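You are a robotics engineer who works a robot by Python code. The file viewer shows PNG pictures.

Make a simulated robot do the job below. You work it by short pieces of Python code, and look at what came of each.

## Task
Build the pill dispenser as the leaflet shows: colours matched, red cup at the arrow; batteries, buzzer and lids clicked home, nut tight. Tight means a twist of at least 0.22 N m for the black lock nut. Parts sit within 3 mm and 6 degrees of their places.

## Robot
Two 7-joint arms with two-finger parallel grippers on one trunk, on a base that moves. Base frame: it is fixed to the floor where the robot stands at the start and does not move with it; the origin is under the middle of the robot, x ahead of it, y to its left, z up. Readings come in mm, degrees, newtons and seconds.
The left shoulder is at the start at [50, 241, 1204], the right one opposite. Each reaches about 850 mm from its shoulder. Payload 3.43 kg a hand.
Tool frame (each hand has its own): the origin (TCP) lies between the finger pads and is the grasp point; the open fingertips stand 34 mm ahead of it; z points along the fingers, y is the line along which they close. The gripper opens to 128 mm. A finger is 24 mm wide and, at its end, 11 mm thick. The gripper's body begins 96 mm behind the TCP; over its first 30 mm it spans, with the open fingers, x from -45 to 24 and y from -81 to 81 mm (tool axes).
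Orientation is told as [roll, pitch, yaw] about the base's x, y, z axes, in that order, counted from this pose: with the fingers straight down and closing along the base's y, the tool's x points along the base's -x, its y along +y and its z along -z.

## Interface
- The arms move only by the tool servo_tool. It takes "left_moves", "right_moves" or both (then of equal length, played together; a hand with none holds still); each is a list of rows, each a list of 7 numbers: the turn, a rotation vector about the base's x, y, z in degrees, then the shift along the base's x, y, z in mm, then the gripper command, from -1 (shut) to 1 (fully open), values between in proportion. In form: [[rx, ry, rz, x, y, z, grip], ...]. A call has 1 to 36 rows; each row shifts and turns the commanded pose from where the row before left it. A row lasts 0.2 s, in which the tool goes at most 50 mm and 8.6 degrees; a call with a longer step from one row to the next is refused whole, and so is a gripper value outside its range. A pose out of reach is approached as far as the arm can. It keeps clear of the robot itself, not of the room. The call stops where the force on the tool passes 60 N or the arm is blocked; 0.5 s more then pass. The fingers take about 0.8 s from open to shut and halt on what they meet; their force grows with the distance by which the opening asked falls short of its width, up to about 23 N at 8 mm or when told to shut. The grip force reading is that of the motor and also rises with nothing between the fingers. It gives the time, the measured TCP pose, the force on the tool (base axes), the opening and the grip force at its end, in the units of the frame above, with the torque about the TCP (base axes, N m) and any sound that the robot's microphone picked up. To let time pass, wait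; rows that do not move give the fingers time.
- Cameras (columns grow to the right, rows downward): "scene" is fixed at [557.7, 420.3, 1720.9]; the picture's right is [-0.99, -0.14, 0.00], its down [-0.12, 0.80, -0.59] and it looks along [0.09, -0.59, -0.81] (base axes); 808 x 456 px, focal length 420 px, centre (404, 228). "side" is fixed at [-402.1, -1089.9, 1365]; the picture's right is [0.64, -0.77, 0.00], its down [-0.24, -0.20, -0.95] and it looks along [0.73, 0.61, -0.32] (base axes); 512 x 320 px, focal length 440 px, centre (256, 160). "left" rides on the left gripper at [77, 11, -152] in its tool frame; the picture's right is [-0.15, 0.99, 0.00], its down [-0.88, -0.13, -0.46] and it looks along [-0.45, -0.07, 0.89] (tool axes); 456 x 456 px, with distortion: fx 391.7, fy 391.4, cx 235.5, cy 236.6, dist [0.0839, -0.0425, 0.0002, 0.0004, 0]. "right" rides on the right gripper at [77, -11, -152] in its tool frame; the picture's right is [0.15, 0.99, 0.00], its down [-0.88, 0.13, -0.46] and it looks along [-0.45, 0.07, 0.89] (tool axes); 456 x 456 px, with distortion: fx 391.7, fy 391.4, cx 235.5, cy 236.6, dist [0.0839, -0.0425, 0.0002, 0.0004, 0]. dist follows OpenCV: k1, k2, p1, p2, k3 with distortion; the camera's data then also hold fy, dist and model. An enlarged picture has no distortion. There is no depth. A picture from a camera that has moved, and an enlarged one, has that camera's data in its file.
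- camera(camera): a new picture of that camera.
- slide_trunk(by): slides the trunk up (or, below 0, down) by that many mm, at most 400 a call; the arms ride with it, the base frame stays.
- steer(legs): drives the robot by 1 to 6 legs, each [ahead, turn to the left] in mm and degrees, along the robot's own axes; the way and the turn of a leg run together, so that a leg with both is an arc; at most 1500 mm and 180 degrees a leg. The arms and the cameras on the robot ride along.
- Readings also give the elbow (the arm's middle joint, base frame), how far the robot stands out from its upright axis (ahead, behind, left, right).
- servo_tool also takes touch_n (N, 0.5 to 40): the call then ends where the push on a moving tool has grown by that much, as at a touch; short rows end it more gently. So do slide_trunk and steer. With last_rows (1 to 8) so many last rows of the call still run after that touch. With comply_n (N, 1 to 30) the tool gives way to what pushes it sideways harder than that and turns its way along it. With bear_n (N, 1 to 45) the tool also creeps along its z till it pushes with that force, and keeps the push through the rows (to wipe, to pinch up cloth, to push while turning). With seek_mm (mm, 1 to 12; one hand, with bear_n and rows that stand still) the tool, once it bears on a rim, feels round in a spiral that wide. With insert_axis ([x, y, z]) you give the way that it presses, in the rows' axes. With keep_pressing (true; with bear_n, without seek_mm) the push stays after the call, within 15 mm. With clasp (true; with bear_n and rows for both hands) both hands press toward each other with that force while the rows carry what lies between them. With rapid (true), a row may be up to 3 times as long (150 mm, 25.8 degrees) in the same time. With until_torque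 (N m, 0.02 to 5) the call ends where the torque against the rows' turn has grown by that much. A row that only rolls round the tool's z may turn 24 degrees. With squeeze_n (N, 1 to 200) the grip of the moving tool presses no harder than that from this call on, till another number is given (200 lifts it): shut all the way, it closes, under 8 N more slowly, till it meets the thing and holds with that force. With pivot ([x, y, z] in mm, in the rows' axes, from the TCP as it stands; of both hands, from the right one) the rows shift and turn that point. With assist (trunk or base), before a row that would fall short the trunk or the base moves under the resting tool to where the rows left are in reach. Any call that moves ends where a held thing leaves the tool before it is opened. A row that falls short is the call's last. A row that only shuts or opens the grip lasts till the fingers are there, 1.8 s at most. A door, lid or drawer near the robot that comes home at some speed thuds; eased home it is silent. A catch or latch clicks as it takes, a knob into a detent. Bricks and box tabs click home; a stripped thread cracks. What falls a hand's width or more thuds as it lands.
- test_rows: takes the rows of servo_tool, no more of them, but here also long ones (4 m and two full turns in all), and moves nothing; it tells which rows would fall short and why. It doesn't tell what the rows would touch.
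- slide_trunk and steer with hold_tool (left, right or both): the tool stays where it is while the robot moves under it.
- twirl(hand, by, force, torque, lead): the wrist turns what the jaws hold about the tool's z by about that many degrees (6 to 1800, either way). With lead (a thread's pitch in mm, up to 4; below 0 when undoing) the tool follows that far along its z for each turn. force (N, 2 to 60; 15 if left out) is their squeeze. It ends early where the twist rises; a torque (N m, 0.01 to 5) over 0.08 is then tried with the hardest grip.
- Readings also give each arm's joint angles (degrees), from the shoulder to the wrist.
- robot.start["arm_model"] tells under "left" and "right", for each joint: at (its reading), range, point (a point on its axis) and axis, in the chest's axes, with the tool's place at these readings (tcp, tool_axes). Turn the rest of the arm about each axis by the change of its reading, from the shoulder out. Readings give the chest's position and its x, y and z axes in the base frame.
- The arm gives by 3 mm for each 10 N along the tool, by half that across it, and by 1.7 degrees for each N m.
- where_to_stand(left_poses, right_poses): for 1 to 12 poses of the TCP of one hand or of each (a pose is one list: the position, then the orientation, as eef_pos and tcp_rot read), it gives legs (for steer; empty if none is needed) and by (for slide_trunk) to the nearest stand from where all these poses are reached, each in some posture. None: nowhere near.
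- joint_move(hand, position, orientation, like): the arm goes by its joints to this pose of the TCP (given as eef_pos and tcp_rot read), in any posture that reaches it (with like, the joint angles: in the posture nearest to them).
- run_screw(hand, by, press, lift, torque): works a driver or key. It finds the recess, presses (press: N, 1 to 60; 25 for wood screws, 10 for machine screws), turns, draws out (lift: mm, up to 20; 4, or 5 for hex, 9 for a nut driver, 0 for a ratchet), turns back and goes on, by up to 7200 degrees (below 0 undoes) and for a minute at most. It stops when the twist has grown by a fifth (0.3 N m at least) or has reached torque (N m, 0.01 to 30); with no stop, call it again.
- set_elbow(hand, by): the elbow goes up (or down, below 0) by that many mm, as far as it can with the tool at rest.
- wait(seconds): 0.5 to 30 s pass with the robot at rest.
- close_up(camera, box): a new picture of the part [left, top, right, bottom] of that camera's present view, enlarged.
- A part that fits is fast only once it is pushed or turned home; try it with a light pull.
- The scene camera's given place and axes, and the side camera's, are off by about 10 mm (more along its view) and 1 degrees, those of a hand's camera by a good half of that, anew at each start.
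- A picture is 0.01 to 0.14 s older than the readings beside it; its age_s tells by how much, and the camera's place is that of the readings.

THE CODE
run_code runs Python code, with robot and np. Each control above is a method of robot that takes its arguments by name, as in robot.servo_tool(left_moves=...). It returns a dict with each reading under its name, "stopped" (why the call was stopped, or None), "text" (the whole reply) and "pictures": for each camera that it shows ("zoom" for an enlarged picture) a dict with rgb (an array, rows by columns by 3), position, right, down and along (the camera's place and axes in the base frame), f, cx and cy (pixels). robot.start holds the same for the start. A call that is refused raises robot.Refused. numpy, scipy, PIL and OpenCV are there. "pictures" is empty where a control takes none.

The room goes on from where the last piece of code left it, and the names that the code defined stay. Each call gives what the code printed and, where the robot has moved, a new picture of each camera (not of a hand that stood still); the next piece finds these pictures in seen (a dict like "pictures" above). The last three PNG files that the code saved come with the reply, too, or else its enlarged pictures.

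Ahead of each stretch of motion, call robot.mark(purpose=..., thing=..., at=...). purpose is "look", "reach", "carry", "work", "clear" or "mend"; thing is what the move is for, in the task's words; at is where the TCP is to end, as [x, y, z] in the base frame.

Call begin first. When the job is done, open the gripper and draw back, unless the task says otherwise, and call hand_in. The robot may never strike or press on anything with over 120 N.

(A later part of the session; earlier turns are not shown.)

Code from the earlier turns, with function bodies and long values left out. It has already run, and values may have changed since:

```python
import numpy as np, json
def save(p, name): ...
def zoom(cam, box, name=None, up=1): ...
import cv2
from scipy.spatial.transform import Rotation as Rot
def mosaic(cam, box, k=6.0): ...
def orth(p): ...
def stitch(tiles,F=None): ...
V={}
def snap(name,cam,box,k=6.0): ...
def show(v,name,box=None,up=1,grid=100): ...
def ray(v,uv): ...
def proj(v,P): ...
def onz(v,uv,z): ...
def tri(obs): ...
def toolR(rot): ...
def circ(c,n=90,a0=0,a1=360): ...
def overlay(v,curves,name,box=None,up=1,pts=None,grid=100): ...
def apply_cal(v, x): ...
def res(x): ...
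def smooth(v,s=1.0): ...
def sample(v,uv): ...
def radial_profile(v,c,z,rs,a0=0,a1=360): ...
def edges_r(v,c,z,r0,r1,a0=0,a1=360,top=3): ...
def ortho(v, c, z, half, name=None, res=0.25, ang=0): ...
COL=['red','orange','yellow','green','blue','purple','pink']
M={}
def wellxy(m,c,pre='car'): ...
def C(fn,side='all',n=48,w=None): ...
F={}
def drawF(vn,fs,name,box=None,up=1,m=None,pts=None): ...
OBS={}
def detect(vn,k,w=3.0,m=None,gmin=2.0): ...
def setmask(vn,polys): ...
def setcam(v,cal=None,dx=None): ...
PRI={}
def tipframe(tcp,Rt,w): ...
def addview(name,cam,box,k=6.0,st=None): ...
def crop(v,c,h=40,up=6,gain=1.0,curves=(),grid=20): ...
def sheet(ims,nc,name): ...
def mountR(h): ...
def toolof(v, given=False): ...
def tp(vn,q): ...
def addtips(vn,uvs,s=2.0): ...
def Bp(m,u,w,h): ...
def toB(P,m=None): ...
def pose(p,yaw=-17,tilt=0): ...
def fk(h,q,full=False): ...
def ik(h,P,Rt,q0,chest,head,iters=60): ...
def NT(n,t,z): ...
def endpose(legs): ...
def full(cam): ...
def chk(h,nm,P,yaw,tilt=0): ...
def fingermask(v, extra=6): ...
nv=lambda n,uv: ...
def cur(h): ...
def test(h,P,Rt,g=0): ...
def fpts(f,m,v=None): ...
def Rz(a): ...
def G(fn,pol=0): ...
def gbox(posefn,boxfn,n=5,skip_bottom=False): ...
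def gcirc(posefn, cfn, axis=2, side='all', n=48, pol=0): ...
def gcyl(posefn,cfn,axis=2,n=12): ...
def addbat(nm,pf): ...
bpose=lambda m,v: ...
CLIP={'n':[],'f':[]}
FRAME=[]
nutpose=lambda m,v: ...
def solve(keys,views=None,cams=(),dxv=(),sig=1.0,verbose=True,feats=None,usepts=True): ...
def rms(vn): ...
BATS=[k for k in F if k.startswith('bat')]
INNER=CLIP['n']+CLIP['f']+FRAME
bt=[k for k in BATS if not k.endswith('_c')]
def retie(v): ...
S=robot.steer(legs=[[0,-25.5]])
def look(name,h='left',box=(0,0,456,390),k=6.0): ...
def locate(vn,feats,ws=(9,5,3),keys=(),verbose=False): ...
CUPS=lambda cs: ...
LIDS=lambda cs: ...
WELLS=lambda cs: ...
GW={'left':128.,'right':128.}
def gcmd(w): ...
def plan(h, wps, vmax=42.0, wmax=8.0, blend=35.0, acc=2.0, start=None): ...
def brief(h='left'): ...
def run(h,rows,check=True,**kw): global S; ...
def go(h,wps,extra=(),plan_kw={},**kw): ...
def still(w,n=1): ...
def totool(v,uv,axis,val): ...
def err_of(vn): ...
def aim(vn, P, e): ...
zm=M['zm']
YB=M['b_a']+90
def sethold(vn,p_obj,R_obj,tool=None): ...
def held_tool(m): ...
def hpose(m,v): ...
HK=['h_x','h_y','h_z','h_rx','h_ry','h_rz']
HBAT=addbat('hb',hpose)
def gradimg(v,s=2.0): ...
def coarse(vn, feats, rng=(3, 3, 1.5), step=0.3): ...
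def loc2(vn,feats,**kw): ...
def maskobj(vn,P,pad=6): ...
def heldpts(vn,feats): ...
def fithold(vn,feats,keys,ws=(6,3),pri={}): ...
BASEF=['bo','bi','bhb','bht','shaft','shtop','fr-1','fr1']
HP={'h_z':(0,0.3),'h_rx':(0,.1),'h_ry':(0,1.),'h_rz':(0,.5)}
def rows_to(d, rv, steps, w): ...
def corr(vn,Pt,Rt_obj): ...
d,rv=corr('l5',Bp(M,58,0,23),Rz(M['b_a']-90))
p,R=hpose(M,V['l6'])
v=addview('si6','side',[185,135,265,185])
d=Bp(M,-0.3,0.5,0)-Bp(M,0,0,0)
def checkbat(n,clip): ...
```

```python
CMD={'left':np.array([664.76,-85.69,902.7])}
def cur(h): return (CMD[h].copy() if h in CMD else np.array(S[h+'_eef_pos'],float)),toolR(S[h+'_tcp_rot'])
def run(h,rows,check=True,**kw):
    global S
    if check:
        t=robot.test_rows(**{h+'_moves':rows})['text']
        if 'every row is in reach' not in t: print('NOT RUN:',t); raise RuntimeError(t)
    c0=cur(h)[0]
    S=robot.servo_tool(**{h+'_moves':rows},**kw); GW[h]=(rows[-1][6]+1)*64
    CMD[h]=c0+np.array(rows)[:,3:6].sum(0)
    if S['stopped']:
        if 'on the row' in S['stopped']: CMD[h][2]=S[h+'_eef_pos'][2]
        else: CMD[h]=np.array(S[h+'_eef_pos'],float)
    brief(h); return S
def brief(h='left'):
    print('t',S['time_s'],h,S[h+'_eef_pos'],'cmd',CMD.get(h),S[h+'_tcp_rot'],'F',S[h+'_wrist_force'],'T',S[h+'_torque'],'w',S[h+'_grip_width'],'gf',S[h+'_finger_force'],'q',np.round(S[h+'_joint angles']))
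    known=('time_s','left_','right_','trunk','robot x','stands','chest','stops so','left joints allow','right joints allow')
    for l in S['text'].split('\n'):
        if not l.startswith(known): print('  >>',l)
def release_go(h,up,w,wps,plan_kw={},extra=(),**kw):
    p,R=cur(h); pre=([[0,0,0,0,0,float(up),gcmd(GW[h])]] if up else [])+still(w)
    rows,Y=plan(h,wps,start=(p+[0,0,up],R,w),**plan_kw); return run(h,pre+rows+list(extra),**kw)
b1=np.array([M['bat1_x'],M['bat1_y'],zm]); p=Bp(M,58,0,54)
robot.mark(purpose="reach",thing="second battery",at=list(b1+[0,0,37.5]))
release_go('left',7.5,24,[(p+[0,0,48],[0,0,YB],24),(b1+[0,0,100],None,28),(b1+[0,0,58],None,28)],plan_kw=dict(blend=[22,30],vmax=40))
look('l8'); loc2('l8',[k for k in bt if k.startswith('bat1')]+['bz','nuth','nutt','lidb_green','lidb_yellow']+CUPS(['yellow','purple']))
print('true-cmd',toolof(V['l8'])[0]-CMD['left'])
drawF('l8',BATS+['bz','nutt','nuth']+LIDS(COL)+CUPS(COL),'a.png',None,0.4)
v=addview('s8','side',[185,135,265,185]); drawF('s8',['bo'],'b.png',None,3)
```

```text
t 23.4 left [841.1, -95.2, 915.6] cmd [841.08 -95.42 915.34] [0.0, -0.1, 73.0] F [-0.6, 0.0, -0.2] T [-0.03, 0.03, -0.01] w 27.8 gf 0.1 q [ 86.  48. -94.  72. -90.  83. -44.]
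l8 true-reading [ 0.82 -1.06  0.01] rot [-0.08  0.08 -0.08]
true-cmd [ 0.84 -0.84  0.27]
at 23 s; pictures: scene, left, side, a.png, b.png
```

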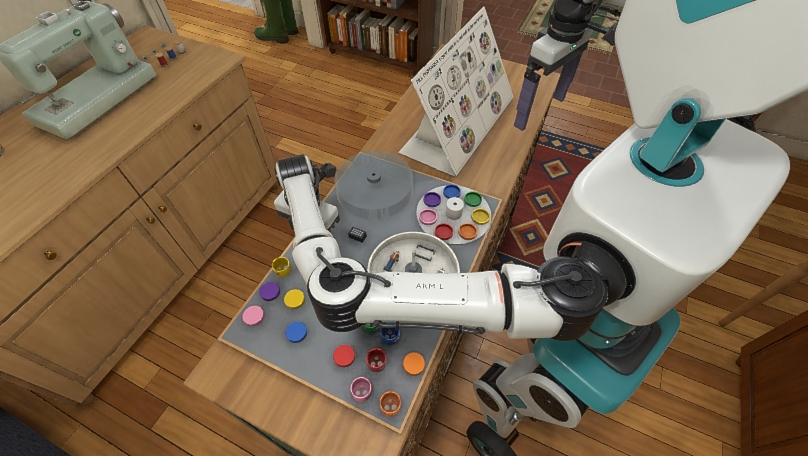

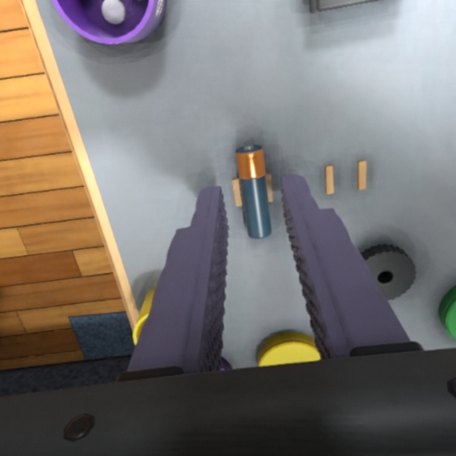

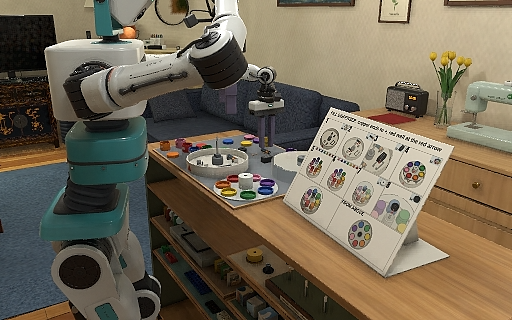

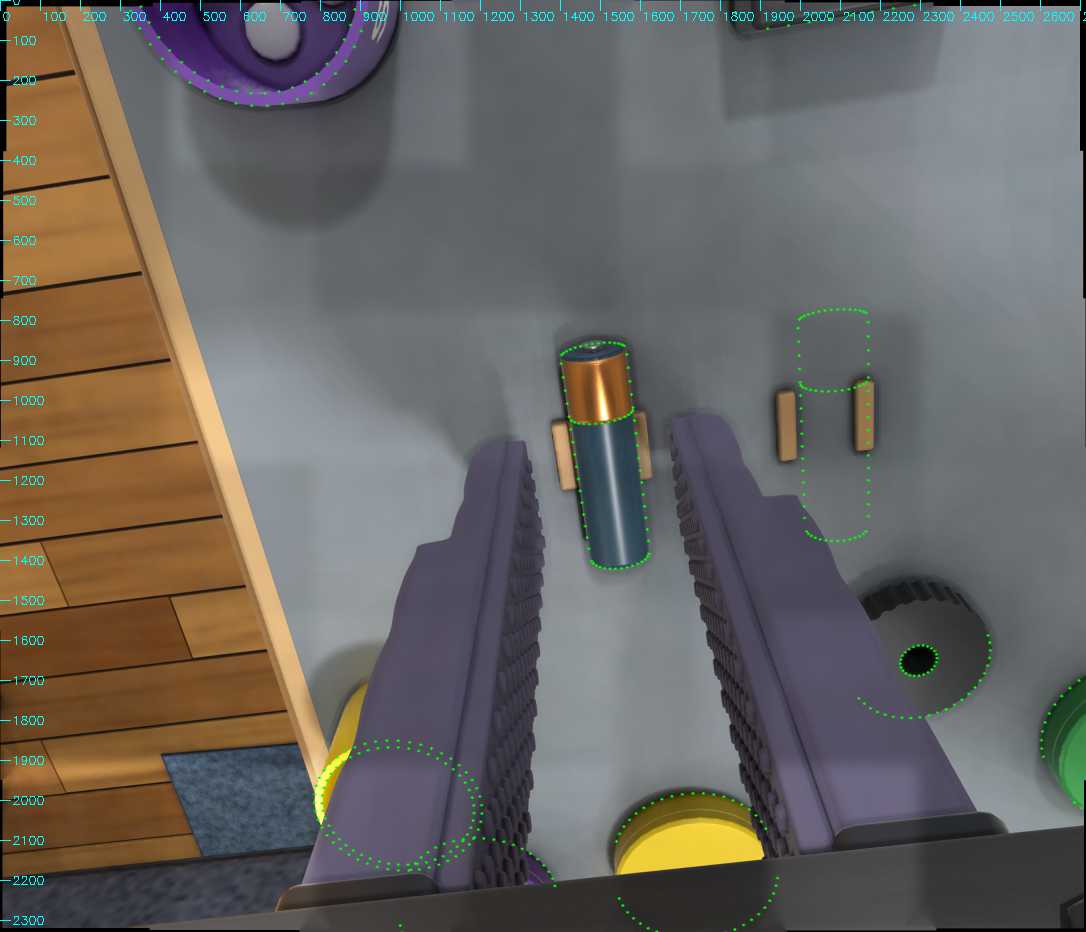

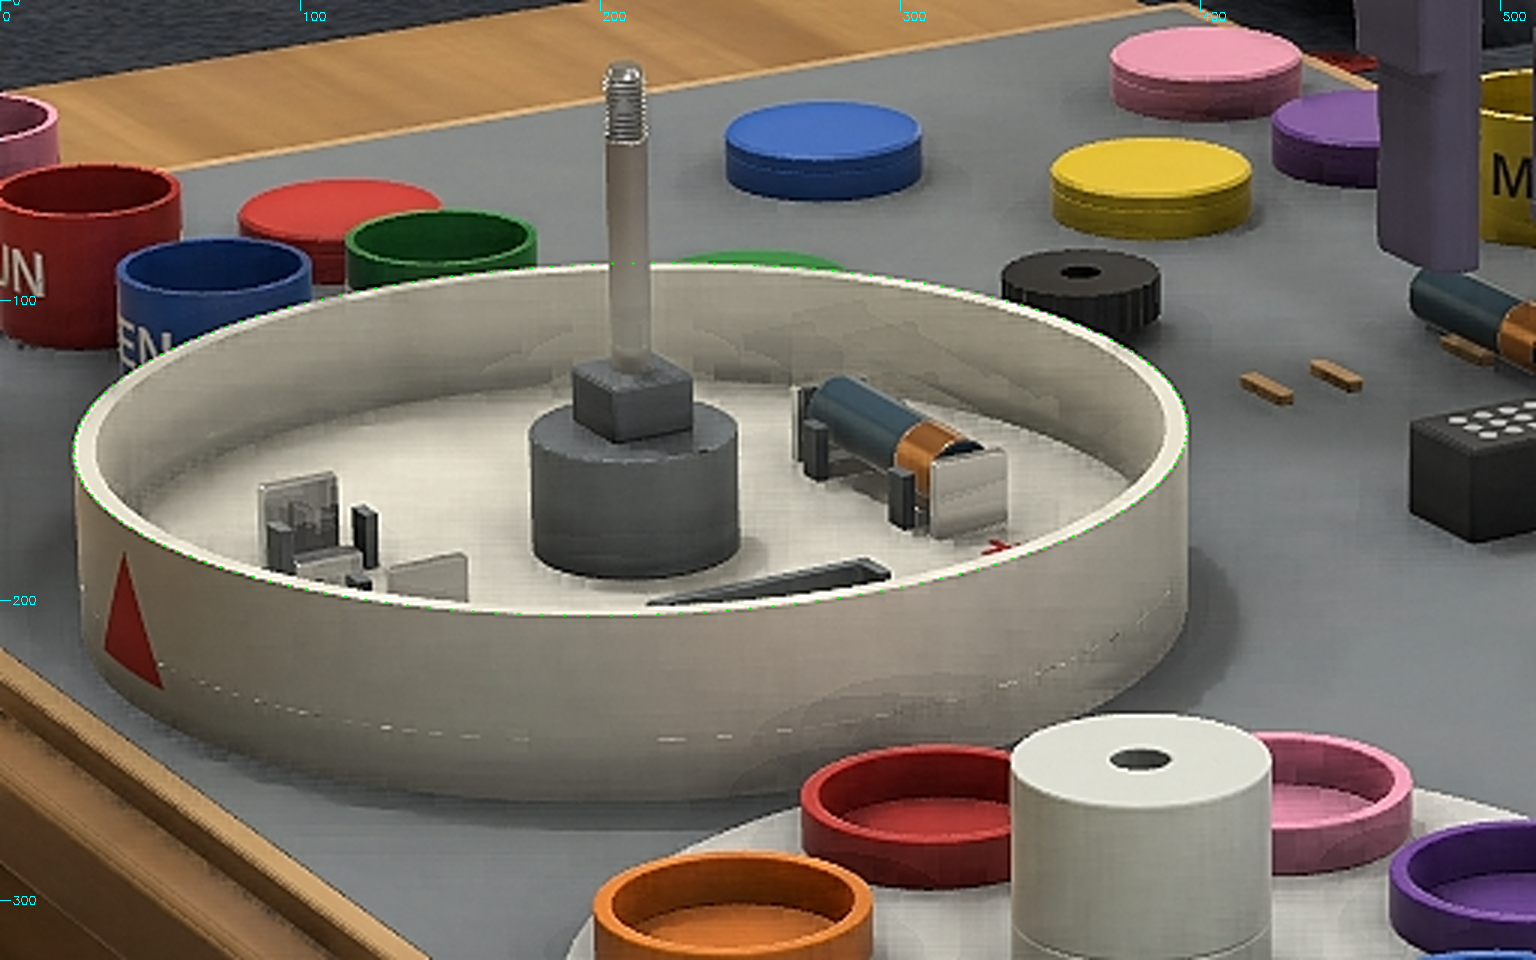

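```python
def cmd_for(vn,P,h='left'): return np.asarray(P)-(toolof(V[vn])[0]-CMD[h])
G1=np.array([M['bat1_x'],M['bat1_y'],zm+37.8]); P=cmd_for('l8',G1)
go('left',[(P,[0,0,YB],22)],extra=still(0,1),plan_kw=dict(vmax=14))
assert 12<S['left_grip_width']<14
sethold(None,[M['bat1_x'],M['bat1_y'],zm+7],Rz(M['bat1_a']),tool=(G1,toolR([0,0,YB])))
p=CMD['left']; T=Bp(M,-58,0,69)
robot.mark(purpose="carry",thing="second battery",at=list(Bp(M,-58,0,54)))
go('left',[(p+[0,0,55],None,0),(Bp(M,-58,62,95),None,0),(T+[0,0,22],None,0),(T,None,0)],plan_kw=dict(blend=[30,40,18],vmax=40))
def batview(n,clip):
    look(n); maskobj(n,heldpts(n,HBAT)); loc2(n,BASEF+CLIP[clip]); fithold(n,HBAT,HK,pri=HP)
    p,R=hpose(M,V[n]); print('battery in base',toB(p),Rot.from_matrix(Rz(M['b_a']-90).T@R).as_rotvec(degrees=True),'true-cmd',toolof(V[n])[0]-CMD['left'])
    drawF(n,HBAT+INNER+BASEF,'a.png',(300,400,2300,1800),0.7)
batview('l9','n')
```

```text
t 25.3 left [839.9, -95.4, 895.1] cmd [840.24 -94.58 894.87] [-0.1, -0.1, 72.5] F [-0.3, 0.1, 0.3] T [-0.02, 0.01, 0.04] w 13.1 gf 23.7 q [ 84.  48. -94.  71. -91.  81. -45.]
held at [ 0.   0.  30.8]
t 28.1 left [554.5, -51.6, 925.3] cmd [553.55 -52.32 926.34] [0.0, -0.1, 72.5] F [-0.7, 0.2, -1.2] T [-0.01, -0.02, -0.01] w 13.1 gf 23.0 q [ 84.  59. -95. 137. -99.  85.  10.]
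l9 true-reading [ 0.03 -1.7   0.69] rot [ 0.09  0.13 -0.2 ]
hold {'h_x': (-0.25, 0.11), 'h_y': (0.03, 0.15), 'h_z': (-0.01, 0.29), 'h_rx': (-0.0, 0.1), 'h_ry': (-0.02, 0.9), 'h_rz': (0.03, 0.43)}
battery in base [-56.88  -0.31  37.87] [-0.15  0.17 -0.41] true-cmd [ 0.98 -0.97 -0.35]
at 28 s; pictures: scene, left, side, a.png
```

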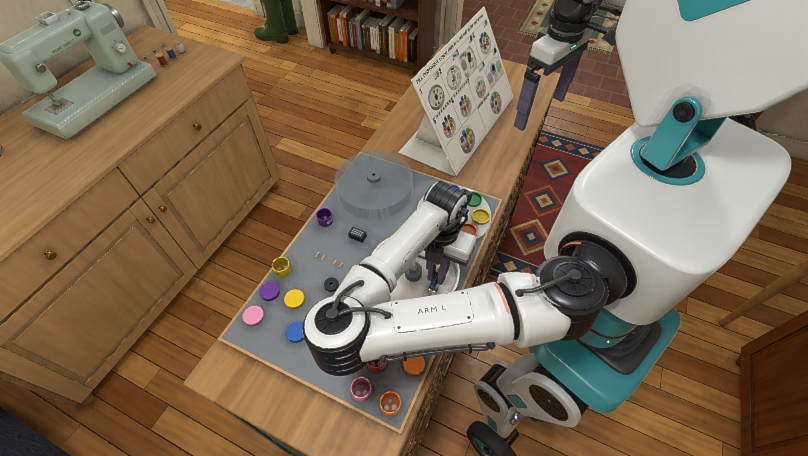

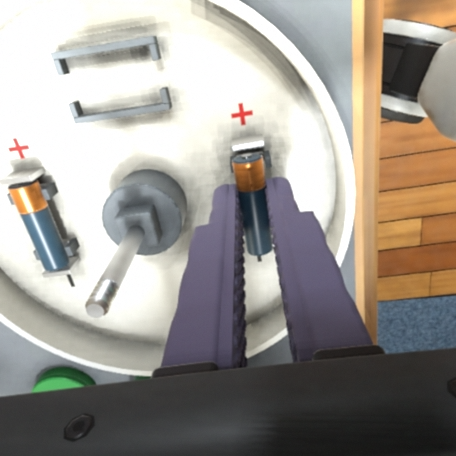

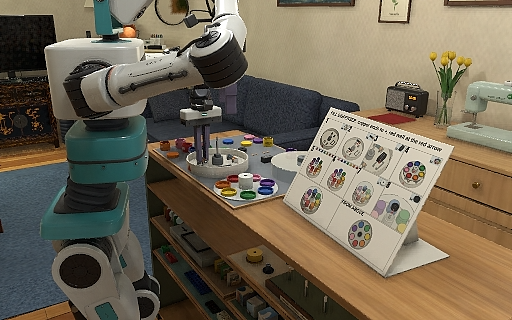

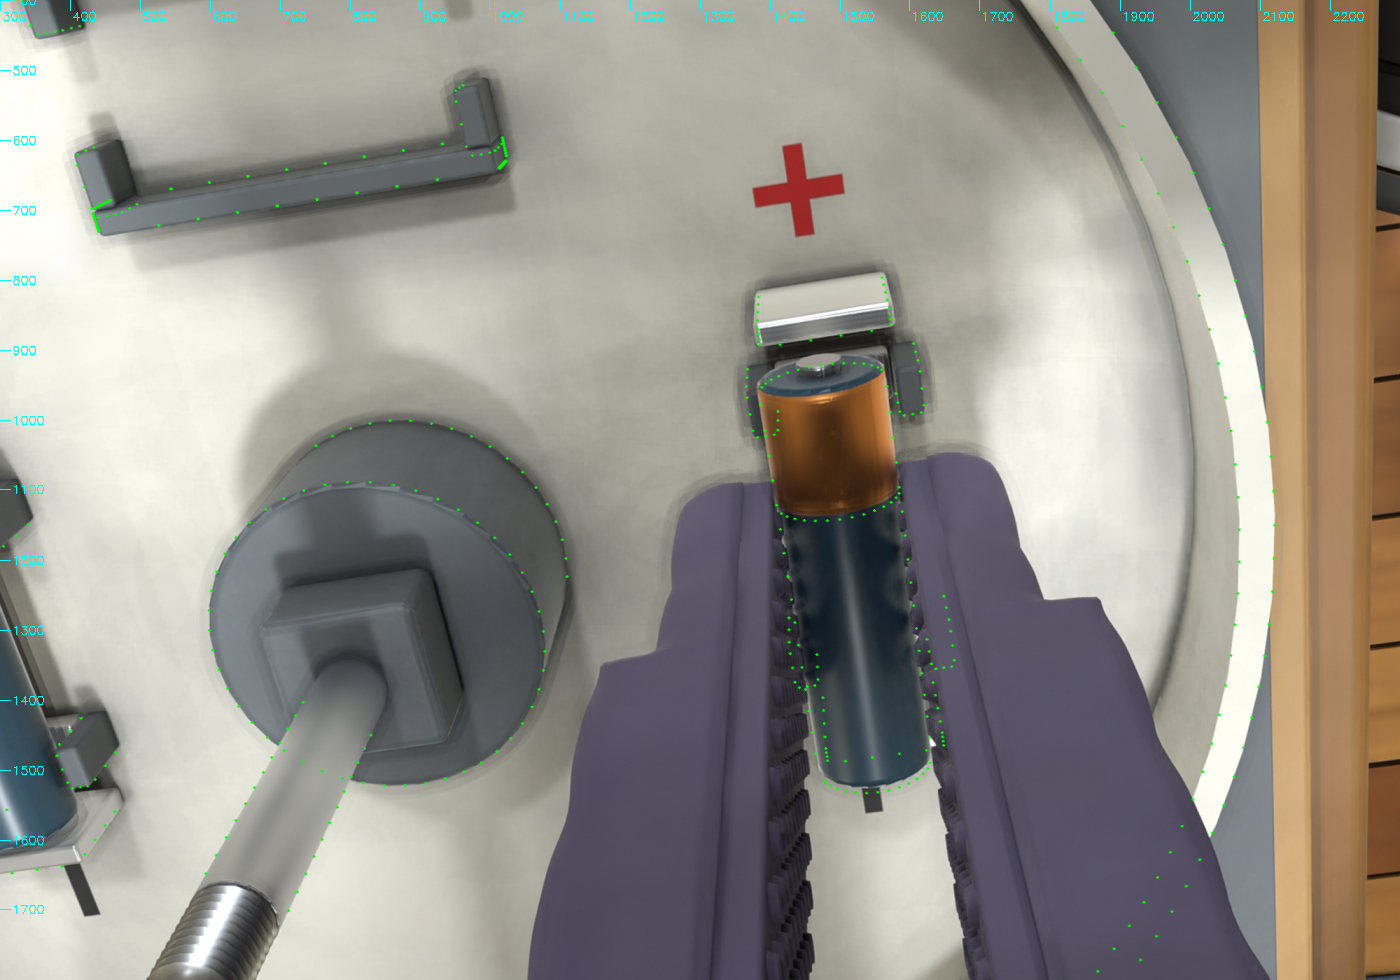

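```python
def fithold2(vn,feats,keys,pri,rng=(2,2,0)):
    v=V[vn]; mk=v['mask']; v['mask']=v.get('mask0',mk); d=coarse(vn,feats,rng,0.15); v['mask']=mk
    q=toolof(v)[1].T@d; M['h_x']+=q[0]; M['h_y']+=q[1]; M['h_z']+=q[2]
    fithold(vn,feats,keys,ws=(4,3),pri=pri)
fithold2('l9',HBAT,HK,HP)
p,R=hpose(M,V['l9']); print('battery in base',toB(p),Rot.from_matrix(Rz(M['b_a']-90).T@R).as_rotvec(degrees=True))
drawF('l9',HBAT+INNER+BASEF,'a.png',(1200,700,1800,1650),1.2)
```

```text
hold {'h_x': (0.61, 0.1), 'h_y': (0.05, 0.05), 'h_z': (-0.04, 0.24), 'h_rx': (-0.0, 0.1), 'h_ry': (0.14, 0.38), 'h_rz': (-0.11, 0.16)}
battery in base [-56.91  -1.16  37.89] [-0.15  0.01 -0.27]
at 28 s; pictures: a.png
```

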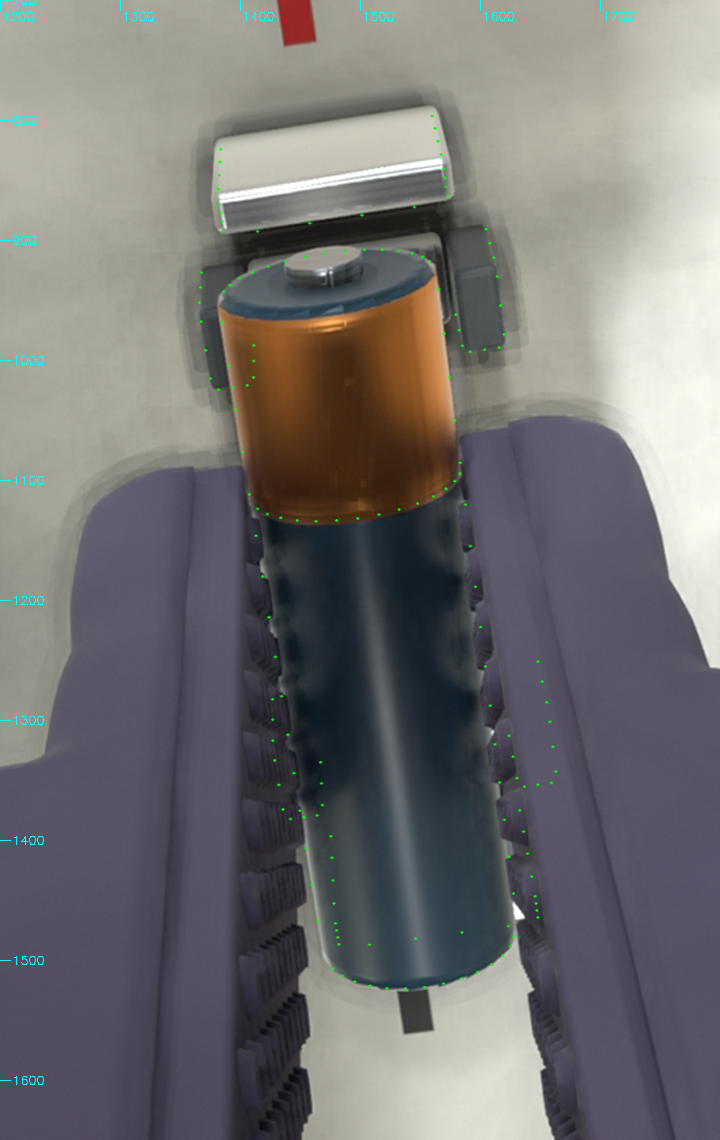

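```python
d=Bp(M,-1.1,1.3,0)-Bp(M,0,0,0)
robot.mark(purpose="work",thing="second battery",at=list(Bp(M,-58,0,54)))
run('left',rows_to(d,[0,0,0.2],[(0.7,-0.5),(0.3,-1.5),(0,-2.5),(0,-3),(0,-2.5)],0),touch_n=5)
if not S['stopped'] and S['left_wrist_force'][2]<3:
    run('left',rows_to(d,[0,0,0],[(0,-2.)]*7,0),touch_n=22)
n='l10'; look(n); maskobj(n,heldpts(n,HBAT)); loc2(n,BASEF+CLIP['n']); fithold2(n,HBAT,HK,dict(HP,h_z=(0,2)))
p,R=hpose(M,V[n]); print('battery in base',toB(p),Rot.from_matrix(Rz(M['b_a']-90).T@R).as_rotvec(degrees=True),'true-cmd',toolof(V[n])[0]-CMD['left'])
drawF(n,HBAT+INNER+BASEF,'a.png',(1200,700,1800,1650),1.0)
v=addview('s'+n,'side',[185,135,265,185]); v['via']=n; drawF('s'+n,HBAT+['bo'],'b.png',None,2.5)
```

```text
t 29.6 left [552.9, -50.9, 916.7] cmd [552.89 -50.75 916.34] [-0.1, 0.0, 72.4] F [0.0, -2.1, 2.4] T [-0.04, 0.02, -0.02] w 13.1 gf 22.8 q [  85.   59.  -98.  137. -101.   84.   11.]
t 31.5 left [552.8, -52.3, 908.6] cmd [552.89 -50.75 902.34] [-0.2, 0.0, 72.4] F [0.7, 0.6, 16.7] T [0.01, -0.01, -0.02] w 13.2 gf 22.8 q [  84.   59.  -99.  137. -103.   83.   11.]
  >> heard: snap
l10 true-reading [ 0.4  -0.1   0.37] rot [-0.02  0.02 -0.08]
hold {'h_x': (-0.5, 0.16), 'h_y': (0.15, 0.1), 'h_z': (-0.21, 0.36), 'h_rx': (0.0, 0.1), 'h_ry': (-0.45, 0.29), 'h_rz': (-0.09, 0.26)}
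battery in base [-58.35   0.31  21.04] [ 0.19  0.43 -0.26] true-cmd [ 0.32 -1.65  6.63]
at 32 s; pictures: scene, left, side, a.png, b.png
```

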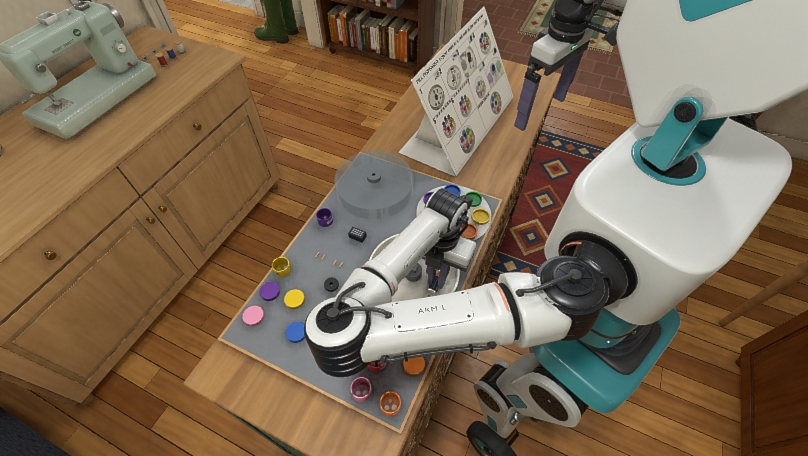

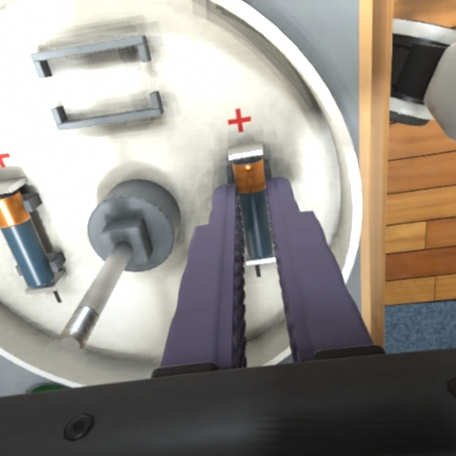

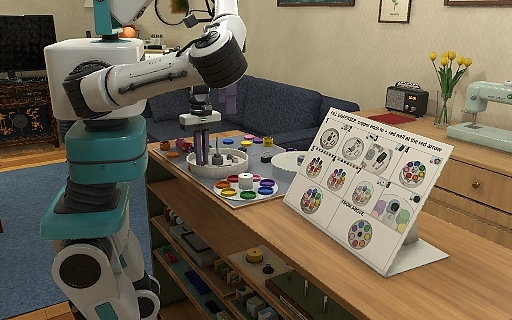

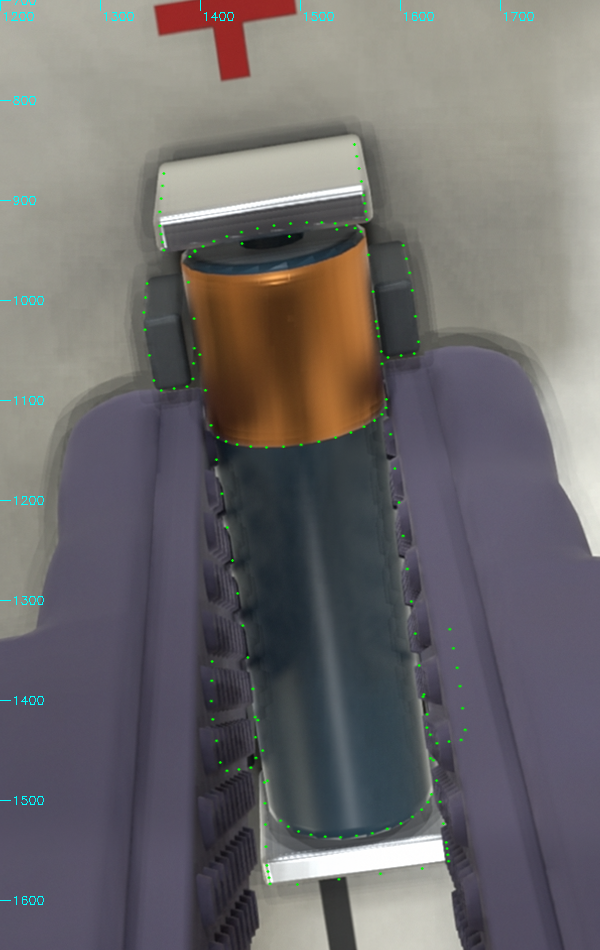

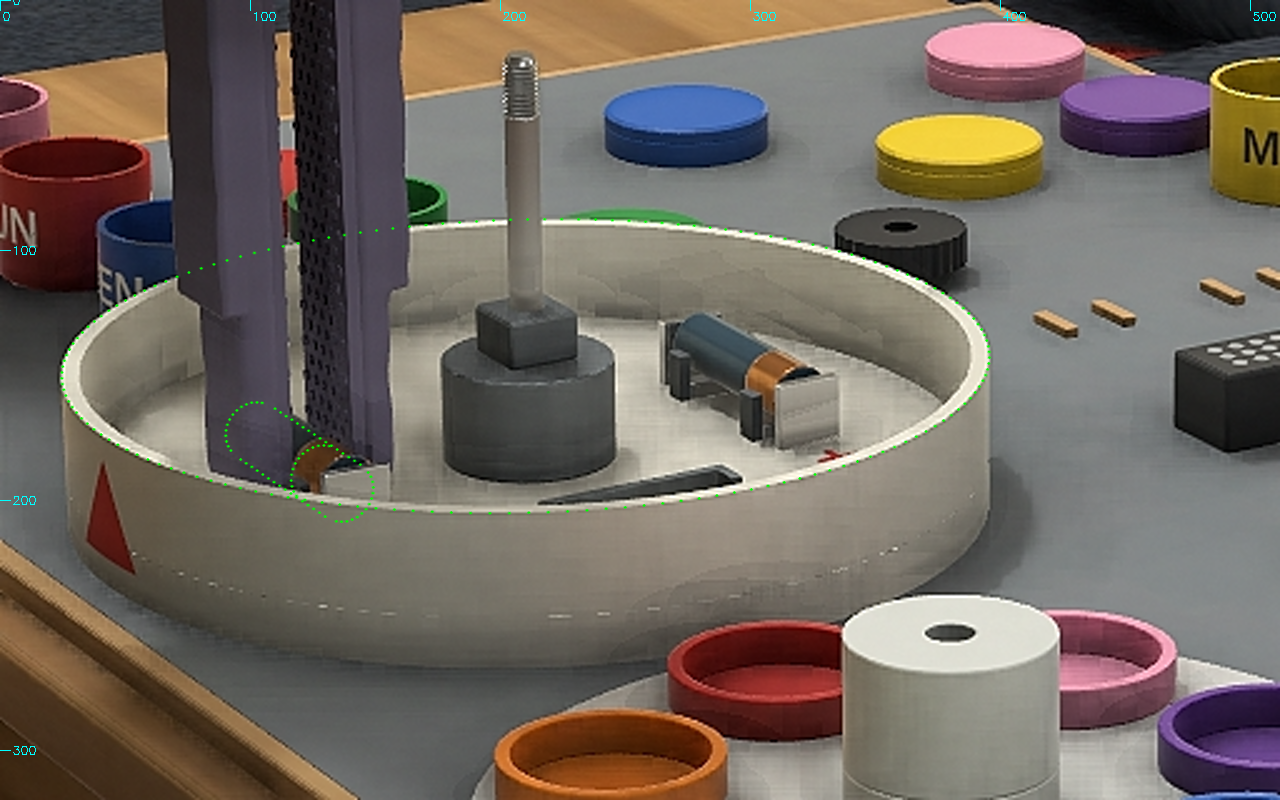

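```python
bz=np.array([M['bz_x'],M['bz_y'],zm]); p=Bp(M,-58,0,52)
robot.mark(purpose="reach",thing="buzzer",at=list(bz+[0,0,45.5]))
release_go('left',6.0,24,[(Bp(M,-58,-3,98),[0,0,YB],24),(Bp(M,-40,-62,102),None,30),(bz+[0,0,102],None,54),(bz+[0,0,66],None,54)],plan_kw=dict(blend=[20,30,28],vmax=40))
look('l11'); loc2('l11',['bz','nuth','nutt','bo','bi','lidb_green','lidb_yellow']+CUPS(['yellow','purple']))
print('true-cmd',toolof(V['l11'])[0]-CMD['left'])
drawF('l11',['bz','nutt','nuth','bo','bi']+LIDS(COL)+CUPS(COL),'a.png',None,0.45)
v=addview('s11','side',[185,135,265,185]); drawF('s11',['bo'],'b.png',None,2.5)
```

```text
t 35.2 left [762.8, -164.1, 924.2] cmd [ 762.82 -164.73  923.34] [0.0, -0.2, 72.7] F [-0.2, -0.3, 0.4] T [-0.05, -0.04, -0.01] w 56.9 gf 0.0 q [ 88.  41. -95.  82. -91.  84. -28.]
l11 true-reading [ 0.79 -1.08 -0.77] rot [-0.02  0.06  0.06]
true-cmd [ 0.77 -0.45  0.09]
at 35 s; pictures: scene, left, side, a.png, b.png
```

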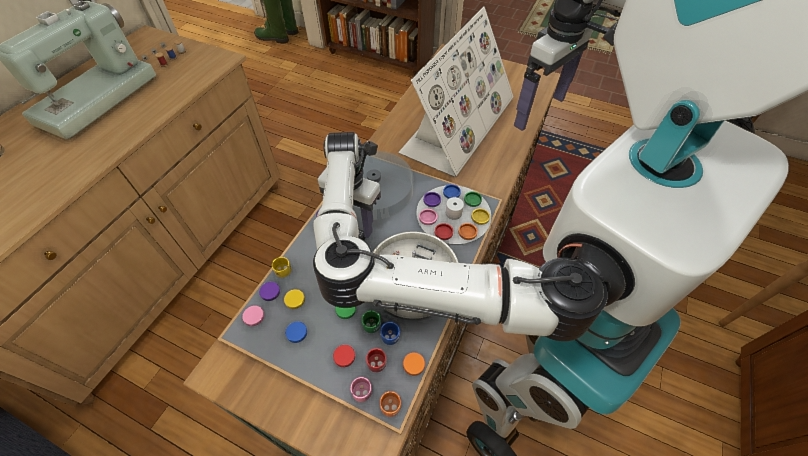

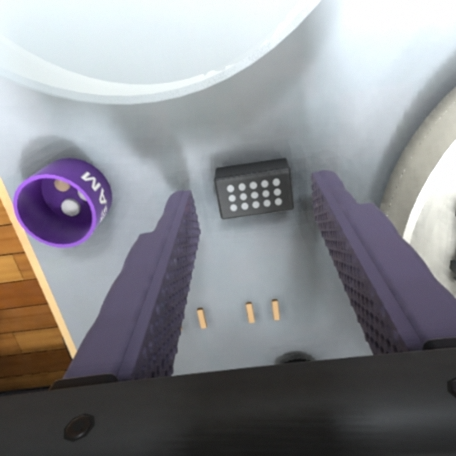

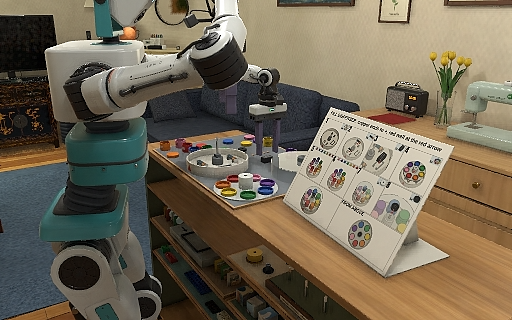

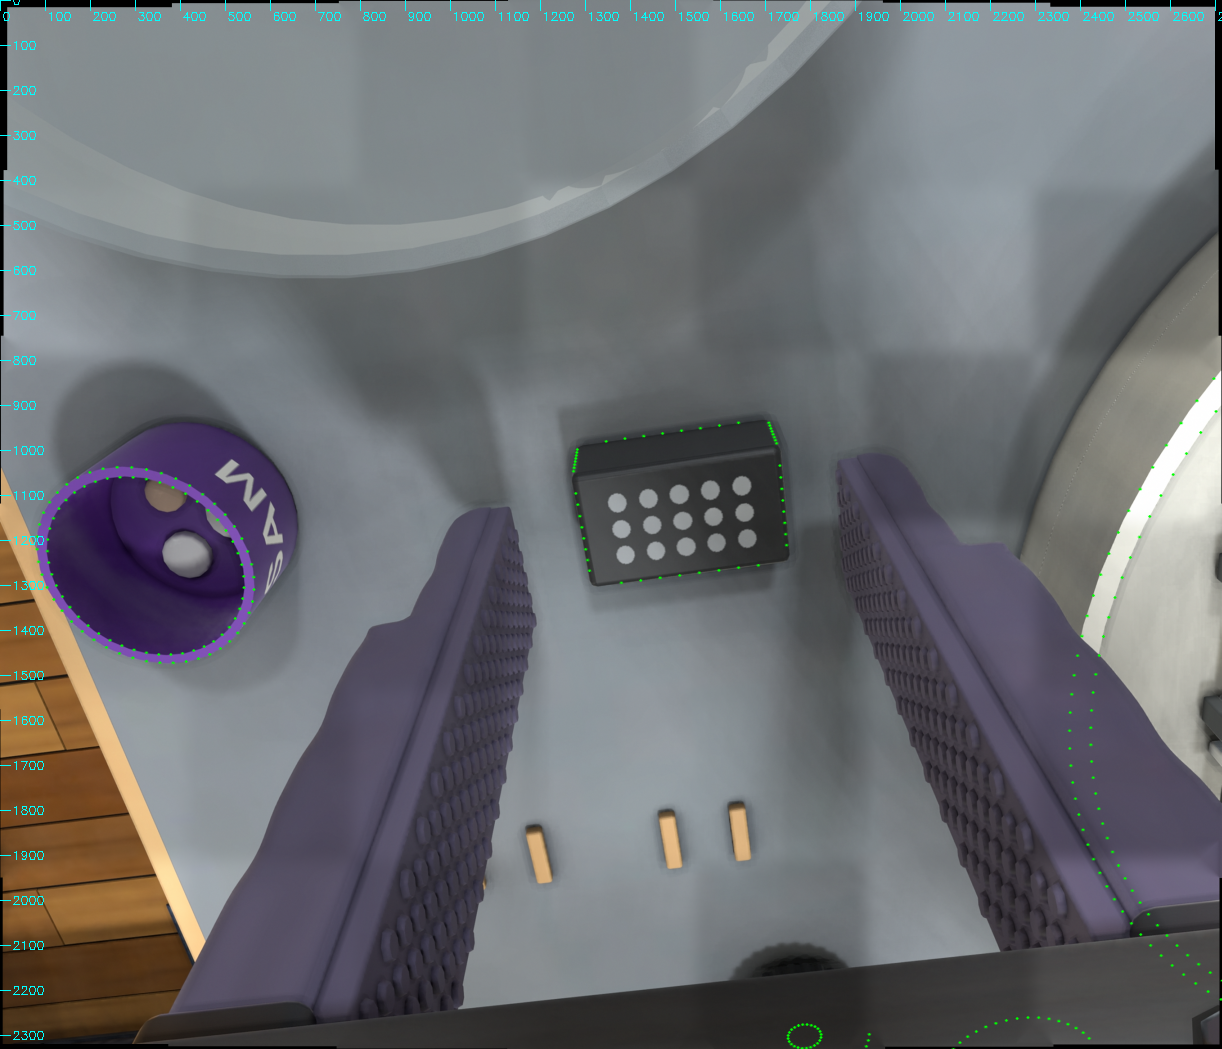

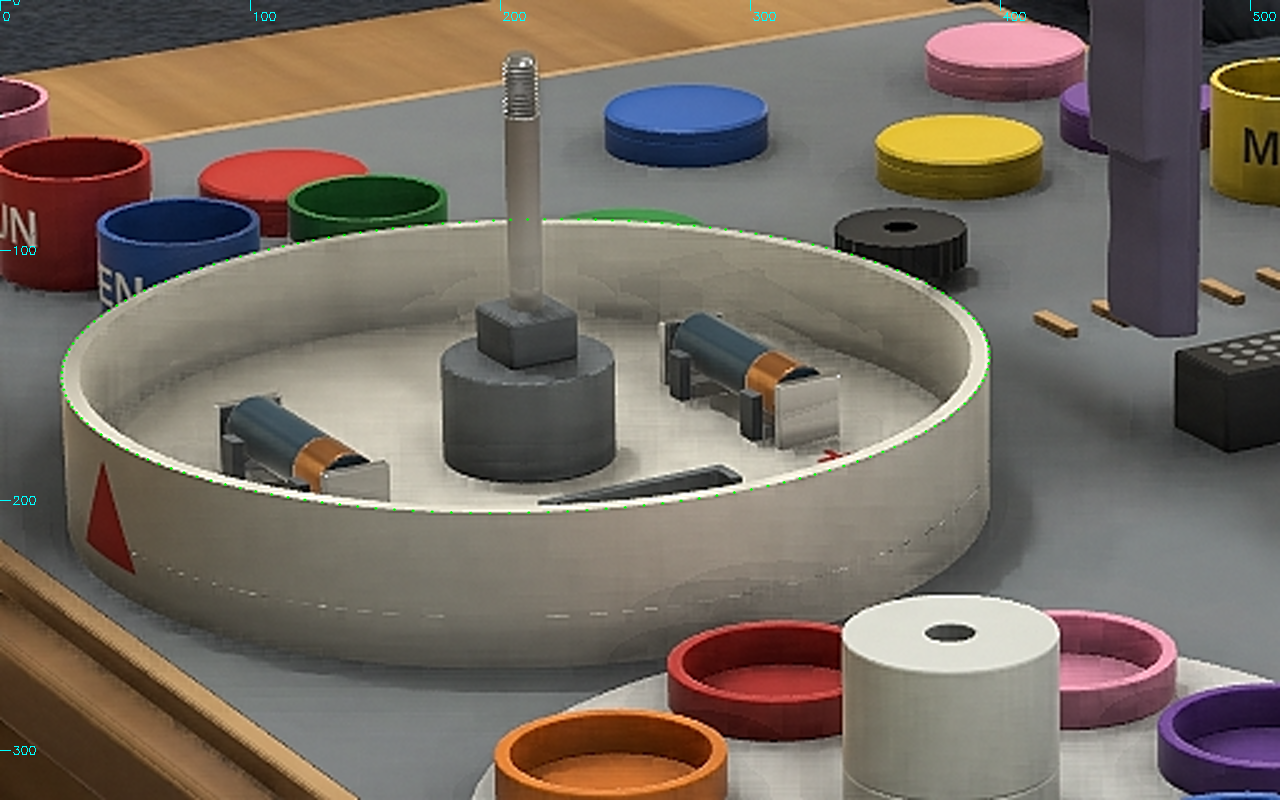

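```python
bzpose=lambda m,v:(np.array([m['bz_x'],m['bz_y'],m['zm']+m['zh']]),Rz(m['bz_a']))
def dots(pf,nm):
    ks=[]
    for i in(-2,0,2):
        for j in(-1,1):
            def pf2(m,v,i=i,j=j):
                p,R=pf(m,v); return p+R@[i*m['du'],j*m['dw'],0],R
            k='%s%d%d'%(nm,i,j); F[k]=gcirc(pf2,lambda m:(m['zh']+0.2,m['dr']),2,'all',16,-1); ks.append(k)
    return ks
M.update(du=6.,dw=5.5,dr=1.8)
for uv in[(1372,1116),(1648,1079),(1389,1232),(1660,1196)]:
    P=onz(V['l11'],uv,zm+2*M['zh']+0.2); print(Rz(M['bz_a']).T@(P-bzpose(M,None)[0]))
BD=dots(bzpose,'bzd')
for w in(8,4):
    for k in BD: detect('l11',k,w)
    solve(['du','dw','dr'],views=['l11'],feats=BD,verbose=False)
print({k:M[k] for k in('du','dw','dr')},rms('l11'))
F['hbz']=gbox(hpose,lambda m:((0,0,0),(m['zl'],m['zw'],m['zh'])),8); HBZ=['hbz']+dots(hpose,'hbzd')
G2=np.array([M['bz_x'],M['bz_y'],zm+45.3]); P=cmd_for('l11',G2)
go('left',[(P,[0,0,YB],48)],extra=still(0,1),plan_kw=dict(vmax=14))
assert 37<S['left_grip_width']<41
sethold(None,*bzpose(M,None),tool=(G2,toolR([0,0,YB])))
p=CMD['left']; T=Bp(M,0,-64,70)-[0.8,-0.7,0]
robot.mark(purpose="carry",thing="buzzer",at=list(Bp(M,0,-64,57.5)))
go('left',[(p+[0,0,55],None,0),(T+[0,0,28],None,0),(T,None,0)],plan_kw=dict(blend=[28,22],vmax=38))
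BATIN=[]
for nm,u in(('bin',-58),('bif',58)):
    BATIN+=addbat(nm,lambda m,v,u=u:(Bp(m,u,0,23),Rz(m['b_a']-90)))[:1]
def bzview(n,pri=HP):
    look(n); maskobj(n,heldpts(n,HBZ)); loc2(n,BASEF+CLIP['n']+CLIP['f']+[k for k in FRAME if k.startswith('fe')]); fithold2(n,HBZ,HK,pri)
    p,R=hpose(M,V[n]); print('buzzer in base',toB(p),Rot.from_matrix(Rz(M['b_a']).T@R).as_rotvec(degrees=True),'true-cmd',toolof(V[n])[0]-CMD['left'])
    drawF(n,HBZ+INNER+BASEF,'a.png',(800,650,2200,1900),0.9)
bzview('l12')
```

```text
[11.87 -5.33 10.03]
[-11.96  -5.31  10.03]
[12.    5.56 10.03]
[-11.95   5.52  10.03]
{'du': np.float64(6.0), 'dw': np.float64(5.5), 'dr': np.float64(1.8)} {'bz': (-0.67, 1.04, 39), 'bo': (0.13, 0.51, 9), 'bi': (-0.02, 0.57, 8), 'cupo_purple': (-0.08, 0.25, 48), 'cupi_purple': (-0.58, 0.6, 48)}
t 37.3 left [762.0, -164.7, 902.0] cmd [ 762.04 -164.28  902.55] [0.4, 0.2, 72.8] F [-0.3, -0.5, -0.6] T [0.0, 0.02, 0.02] w 39.3 gf 23.2 q [ 86.  41. -95.  81. -91.  82. -28.]
held at [ 0.    0.   35.47]
t 39.5 left [589.5, -130.6, 926.1] cmd [ 589.11 -129.97  927.34] [0.5, 0.2, 72.8] F [0.1, 0.6, 0.1] T [0.0, 0.06, 0.02] w 39.3 gf 23.0 q [ 88.  46. -96. 120. -94.  84.   6.]
l12 true-reading [-0.43 -0.44  0.71] rot [ 0.16 -0.04 -0.01]
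hold {'h_x': (-0.7, 0.14), 'h_y': (-3.69, 0.74), 'h_z': (-0.04, 0.29), 'h_rx': (0.0, 0.1), 'h_ry': (0.44, 0.58), 'h_rz': (-0.26, 0.28)}
buzzer in base [  2.69 -63.92  34.01] [-0.47  0.5   0.12] true-cmd [-0.04 -1.08 -0.53]
at 40 s; pictures: scene, left, side, a.png
```

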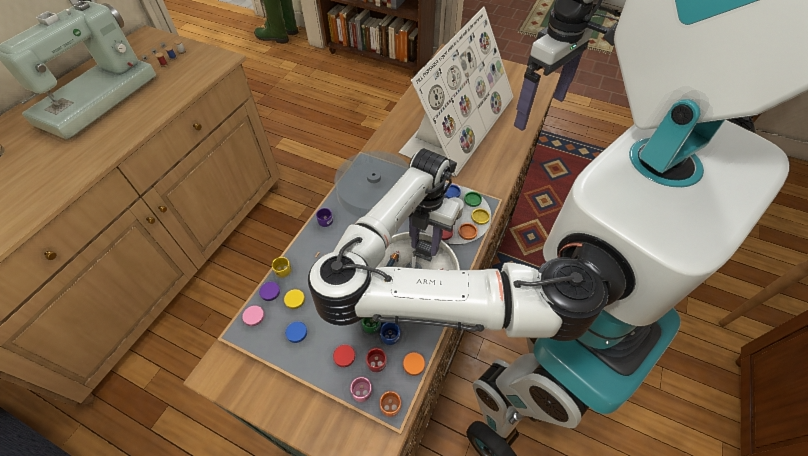

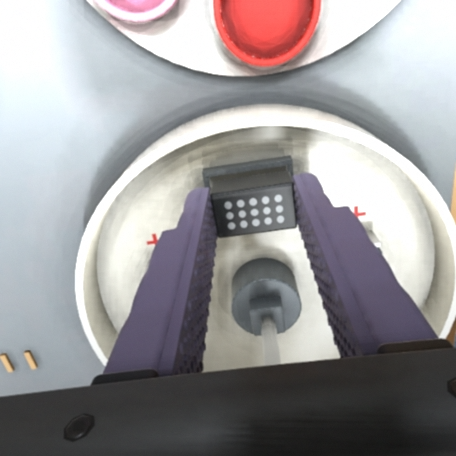

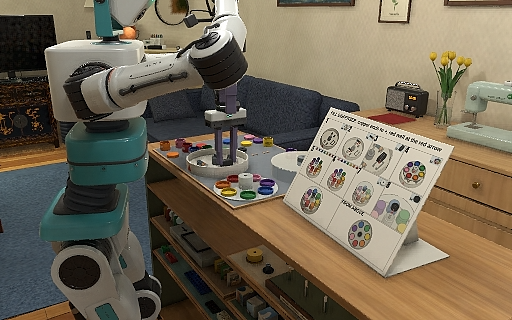

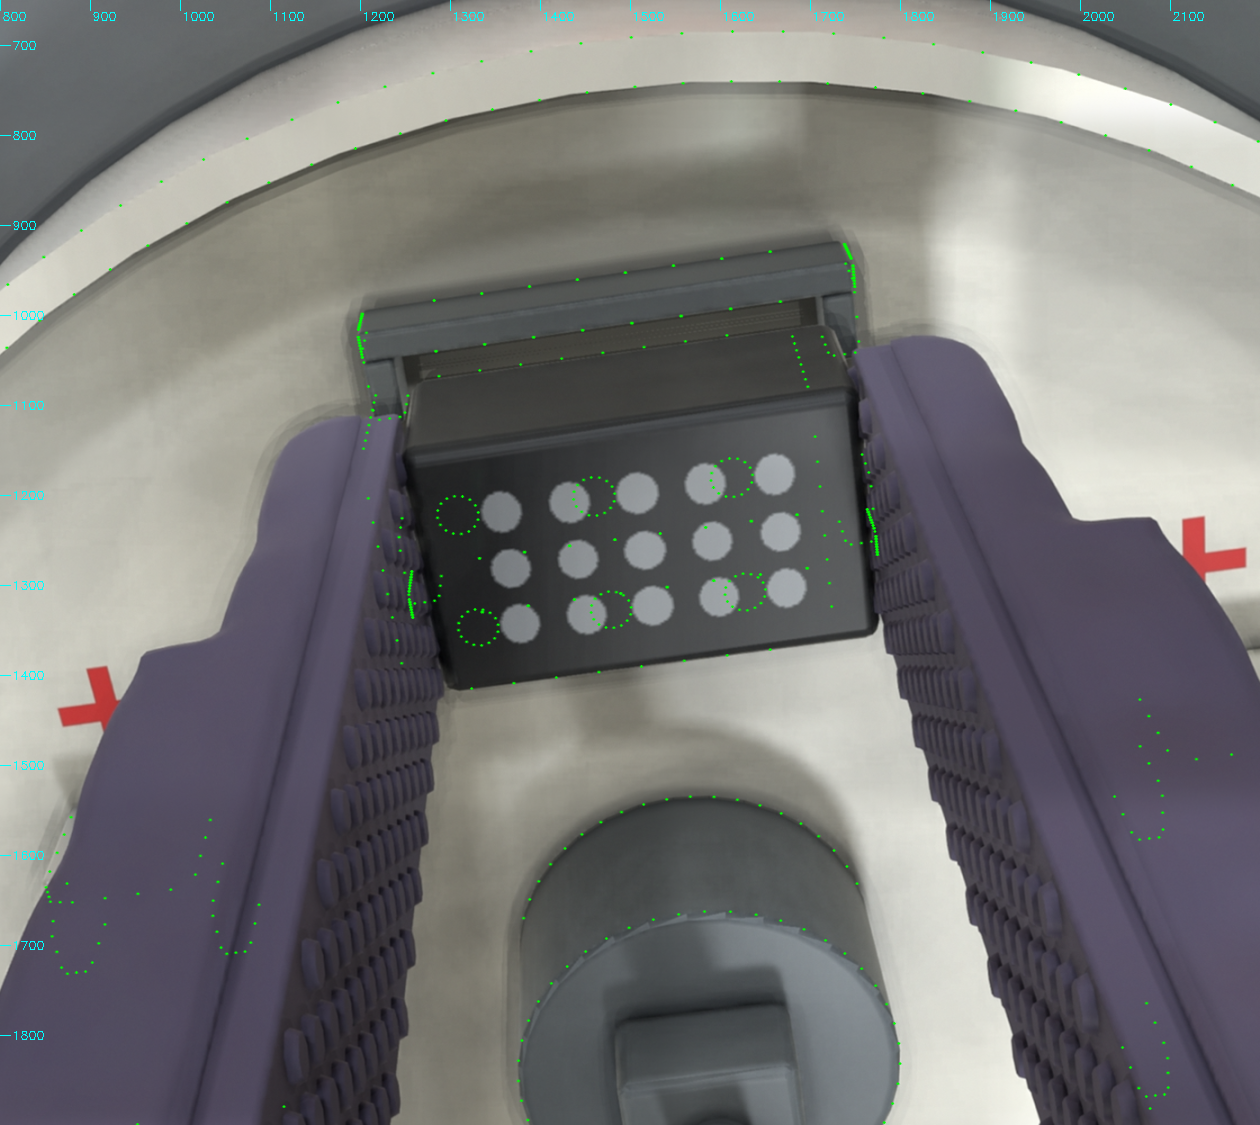

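```python
for k in BD+HBZ[1:]: F[k]['pol']=0
for w in(8,4):
    for k in BD: detect('l11',k,w)
    solve(['du','dw','dr'],views=['l11'],feats=BD,verbose=False)
print({k:round(M[k],2) for k in('du','dw','dr')})
M.update(h_x=-0.5,h_y=0,h_z=0,h_rx=0,h_ry=0,h_rz=0)
fithold2('l12',HBZ,HK,HP,rng=(1,1,0))
n='l12'; p,R=hpose(M,V[n]); print('buzzer in base',toB(p),Rot.from_matrix(Rz(M['b_a']).T@R).as_rotvec(degrees=True))
drawF(n,HBZ+FRAME,'a.png',(1100,850,1900,1500),1.5)
for uv in[(800+405/.9,650+356/.9),(800+816/.9,650+297/.9)]: print('frame inner corner',toB(onz(V[n],uv,zm+M['hfr'])))
```

```text
{'du': np.float64(5.99), 'dw': np.float64(5.42), 'dr': np.float64(1.73)}
hold {'h_x': (-0.76, 0.12), 'h_y': (0.04, 0.03), 'h_z': (0.01, 0.22), 'h_rx': (0.0, 0.1), 'h_ry': (0.55, 0.32), 'h_rz': (-0.21, 0.13)}
buzzer in base [ -1.05 -63.87  33.99] [-0.59  0.5   0.06]
frame inner corner [ 19.62 -76.53  19.48]
frame inner corner [-19.98 -76.54  19.48]
at 40 s; pictures: a.png
```

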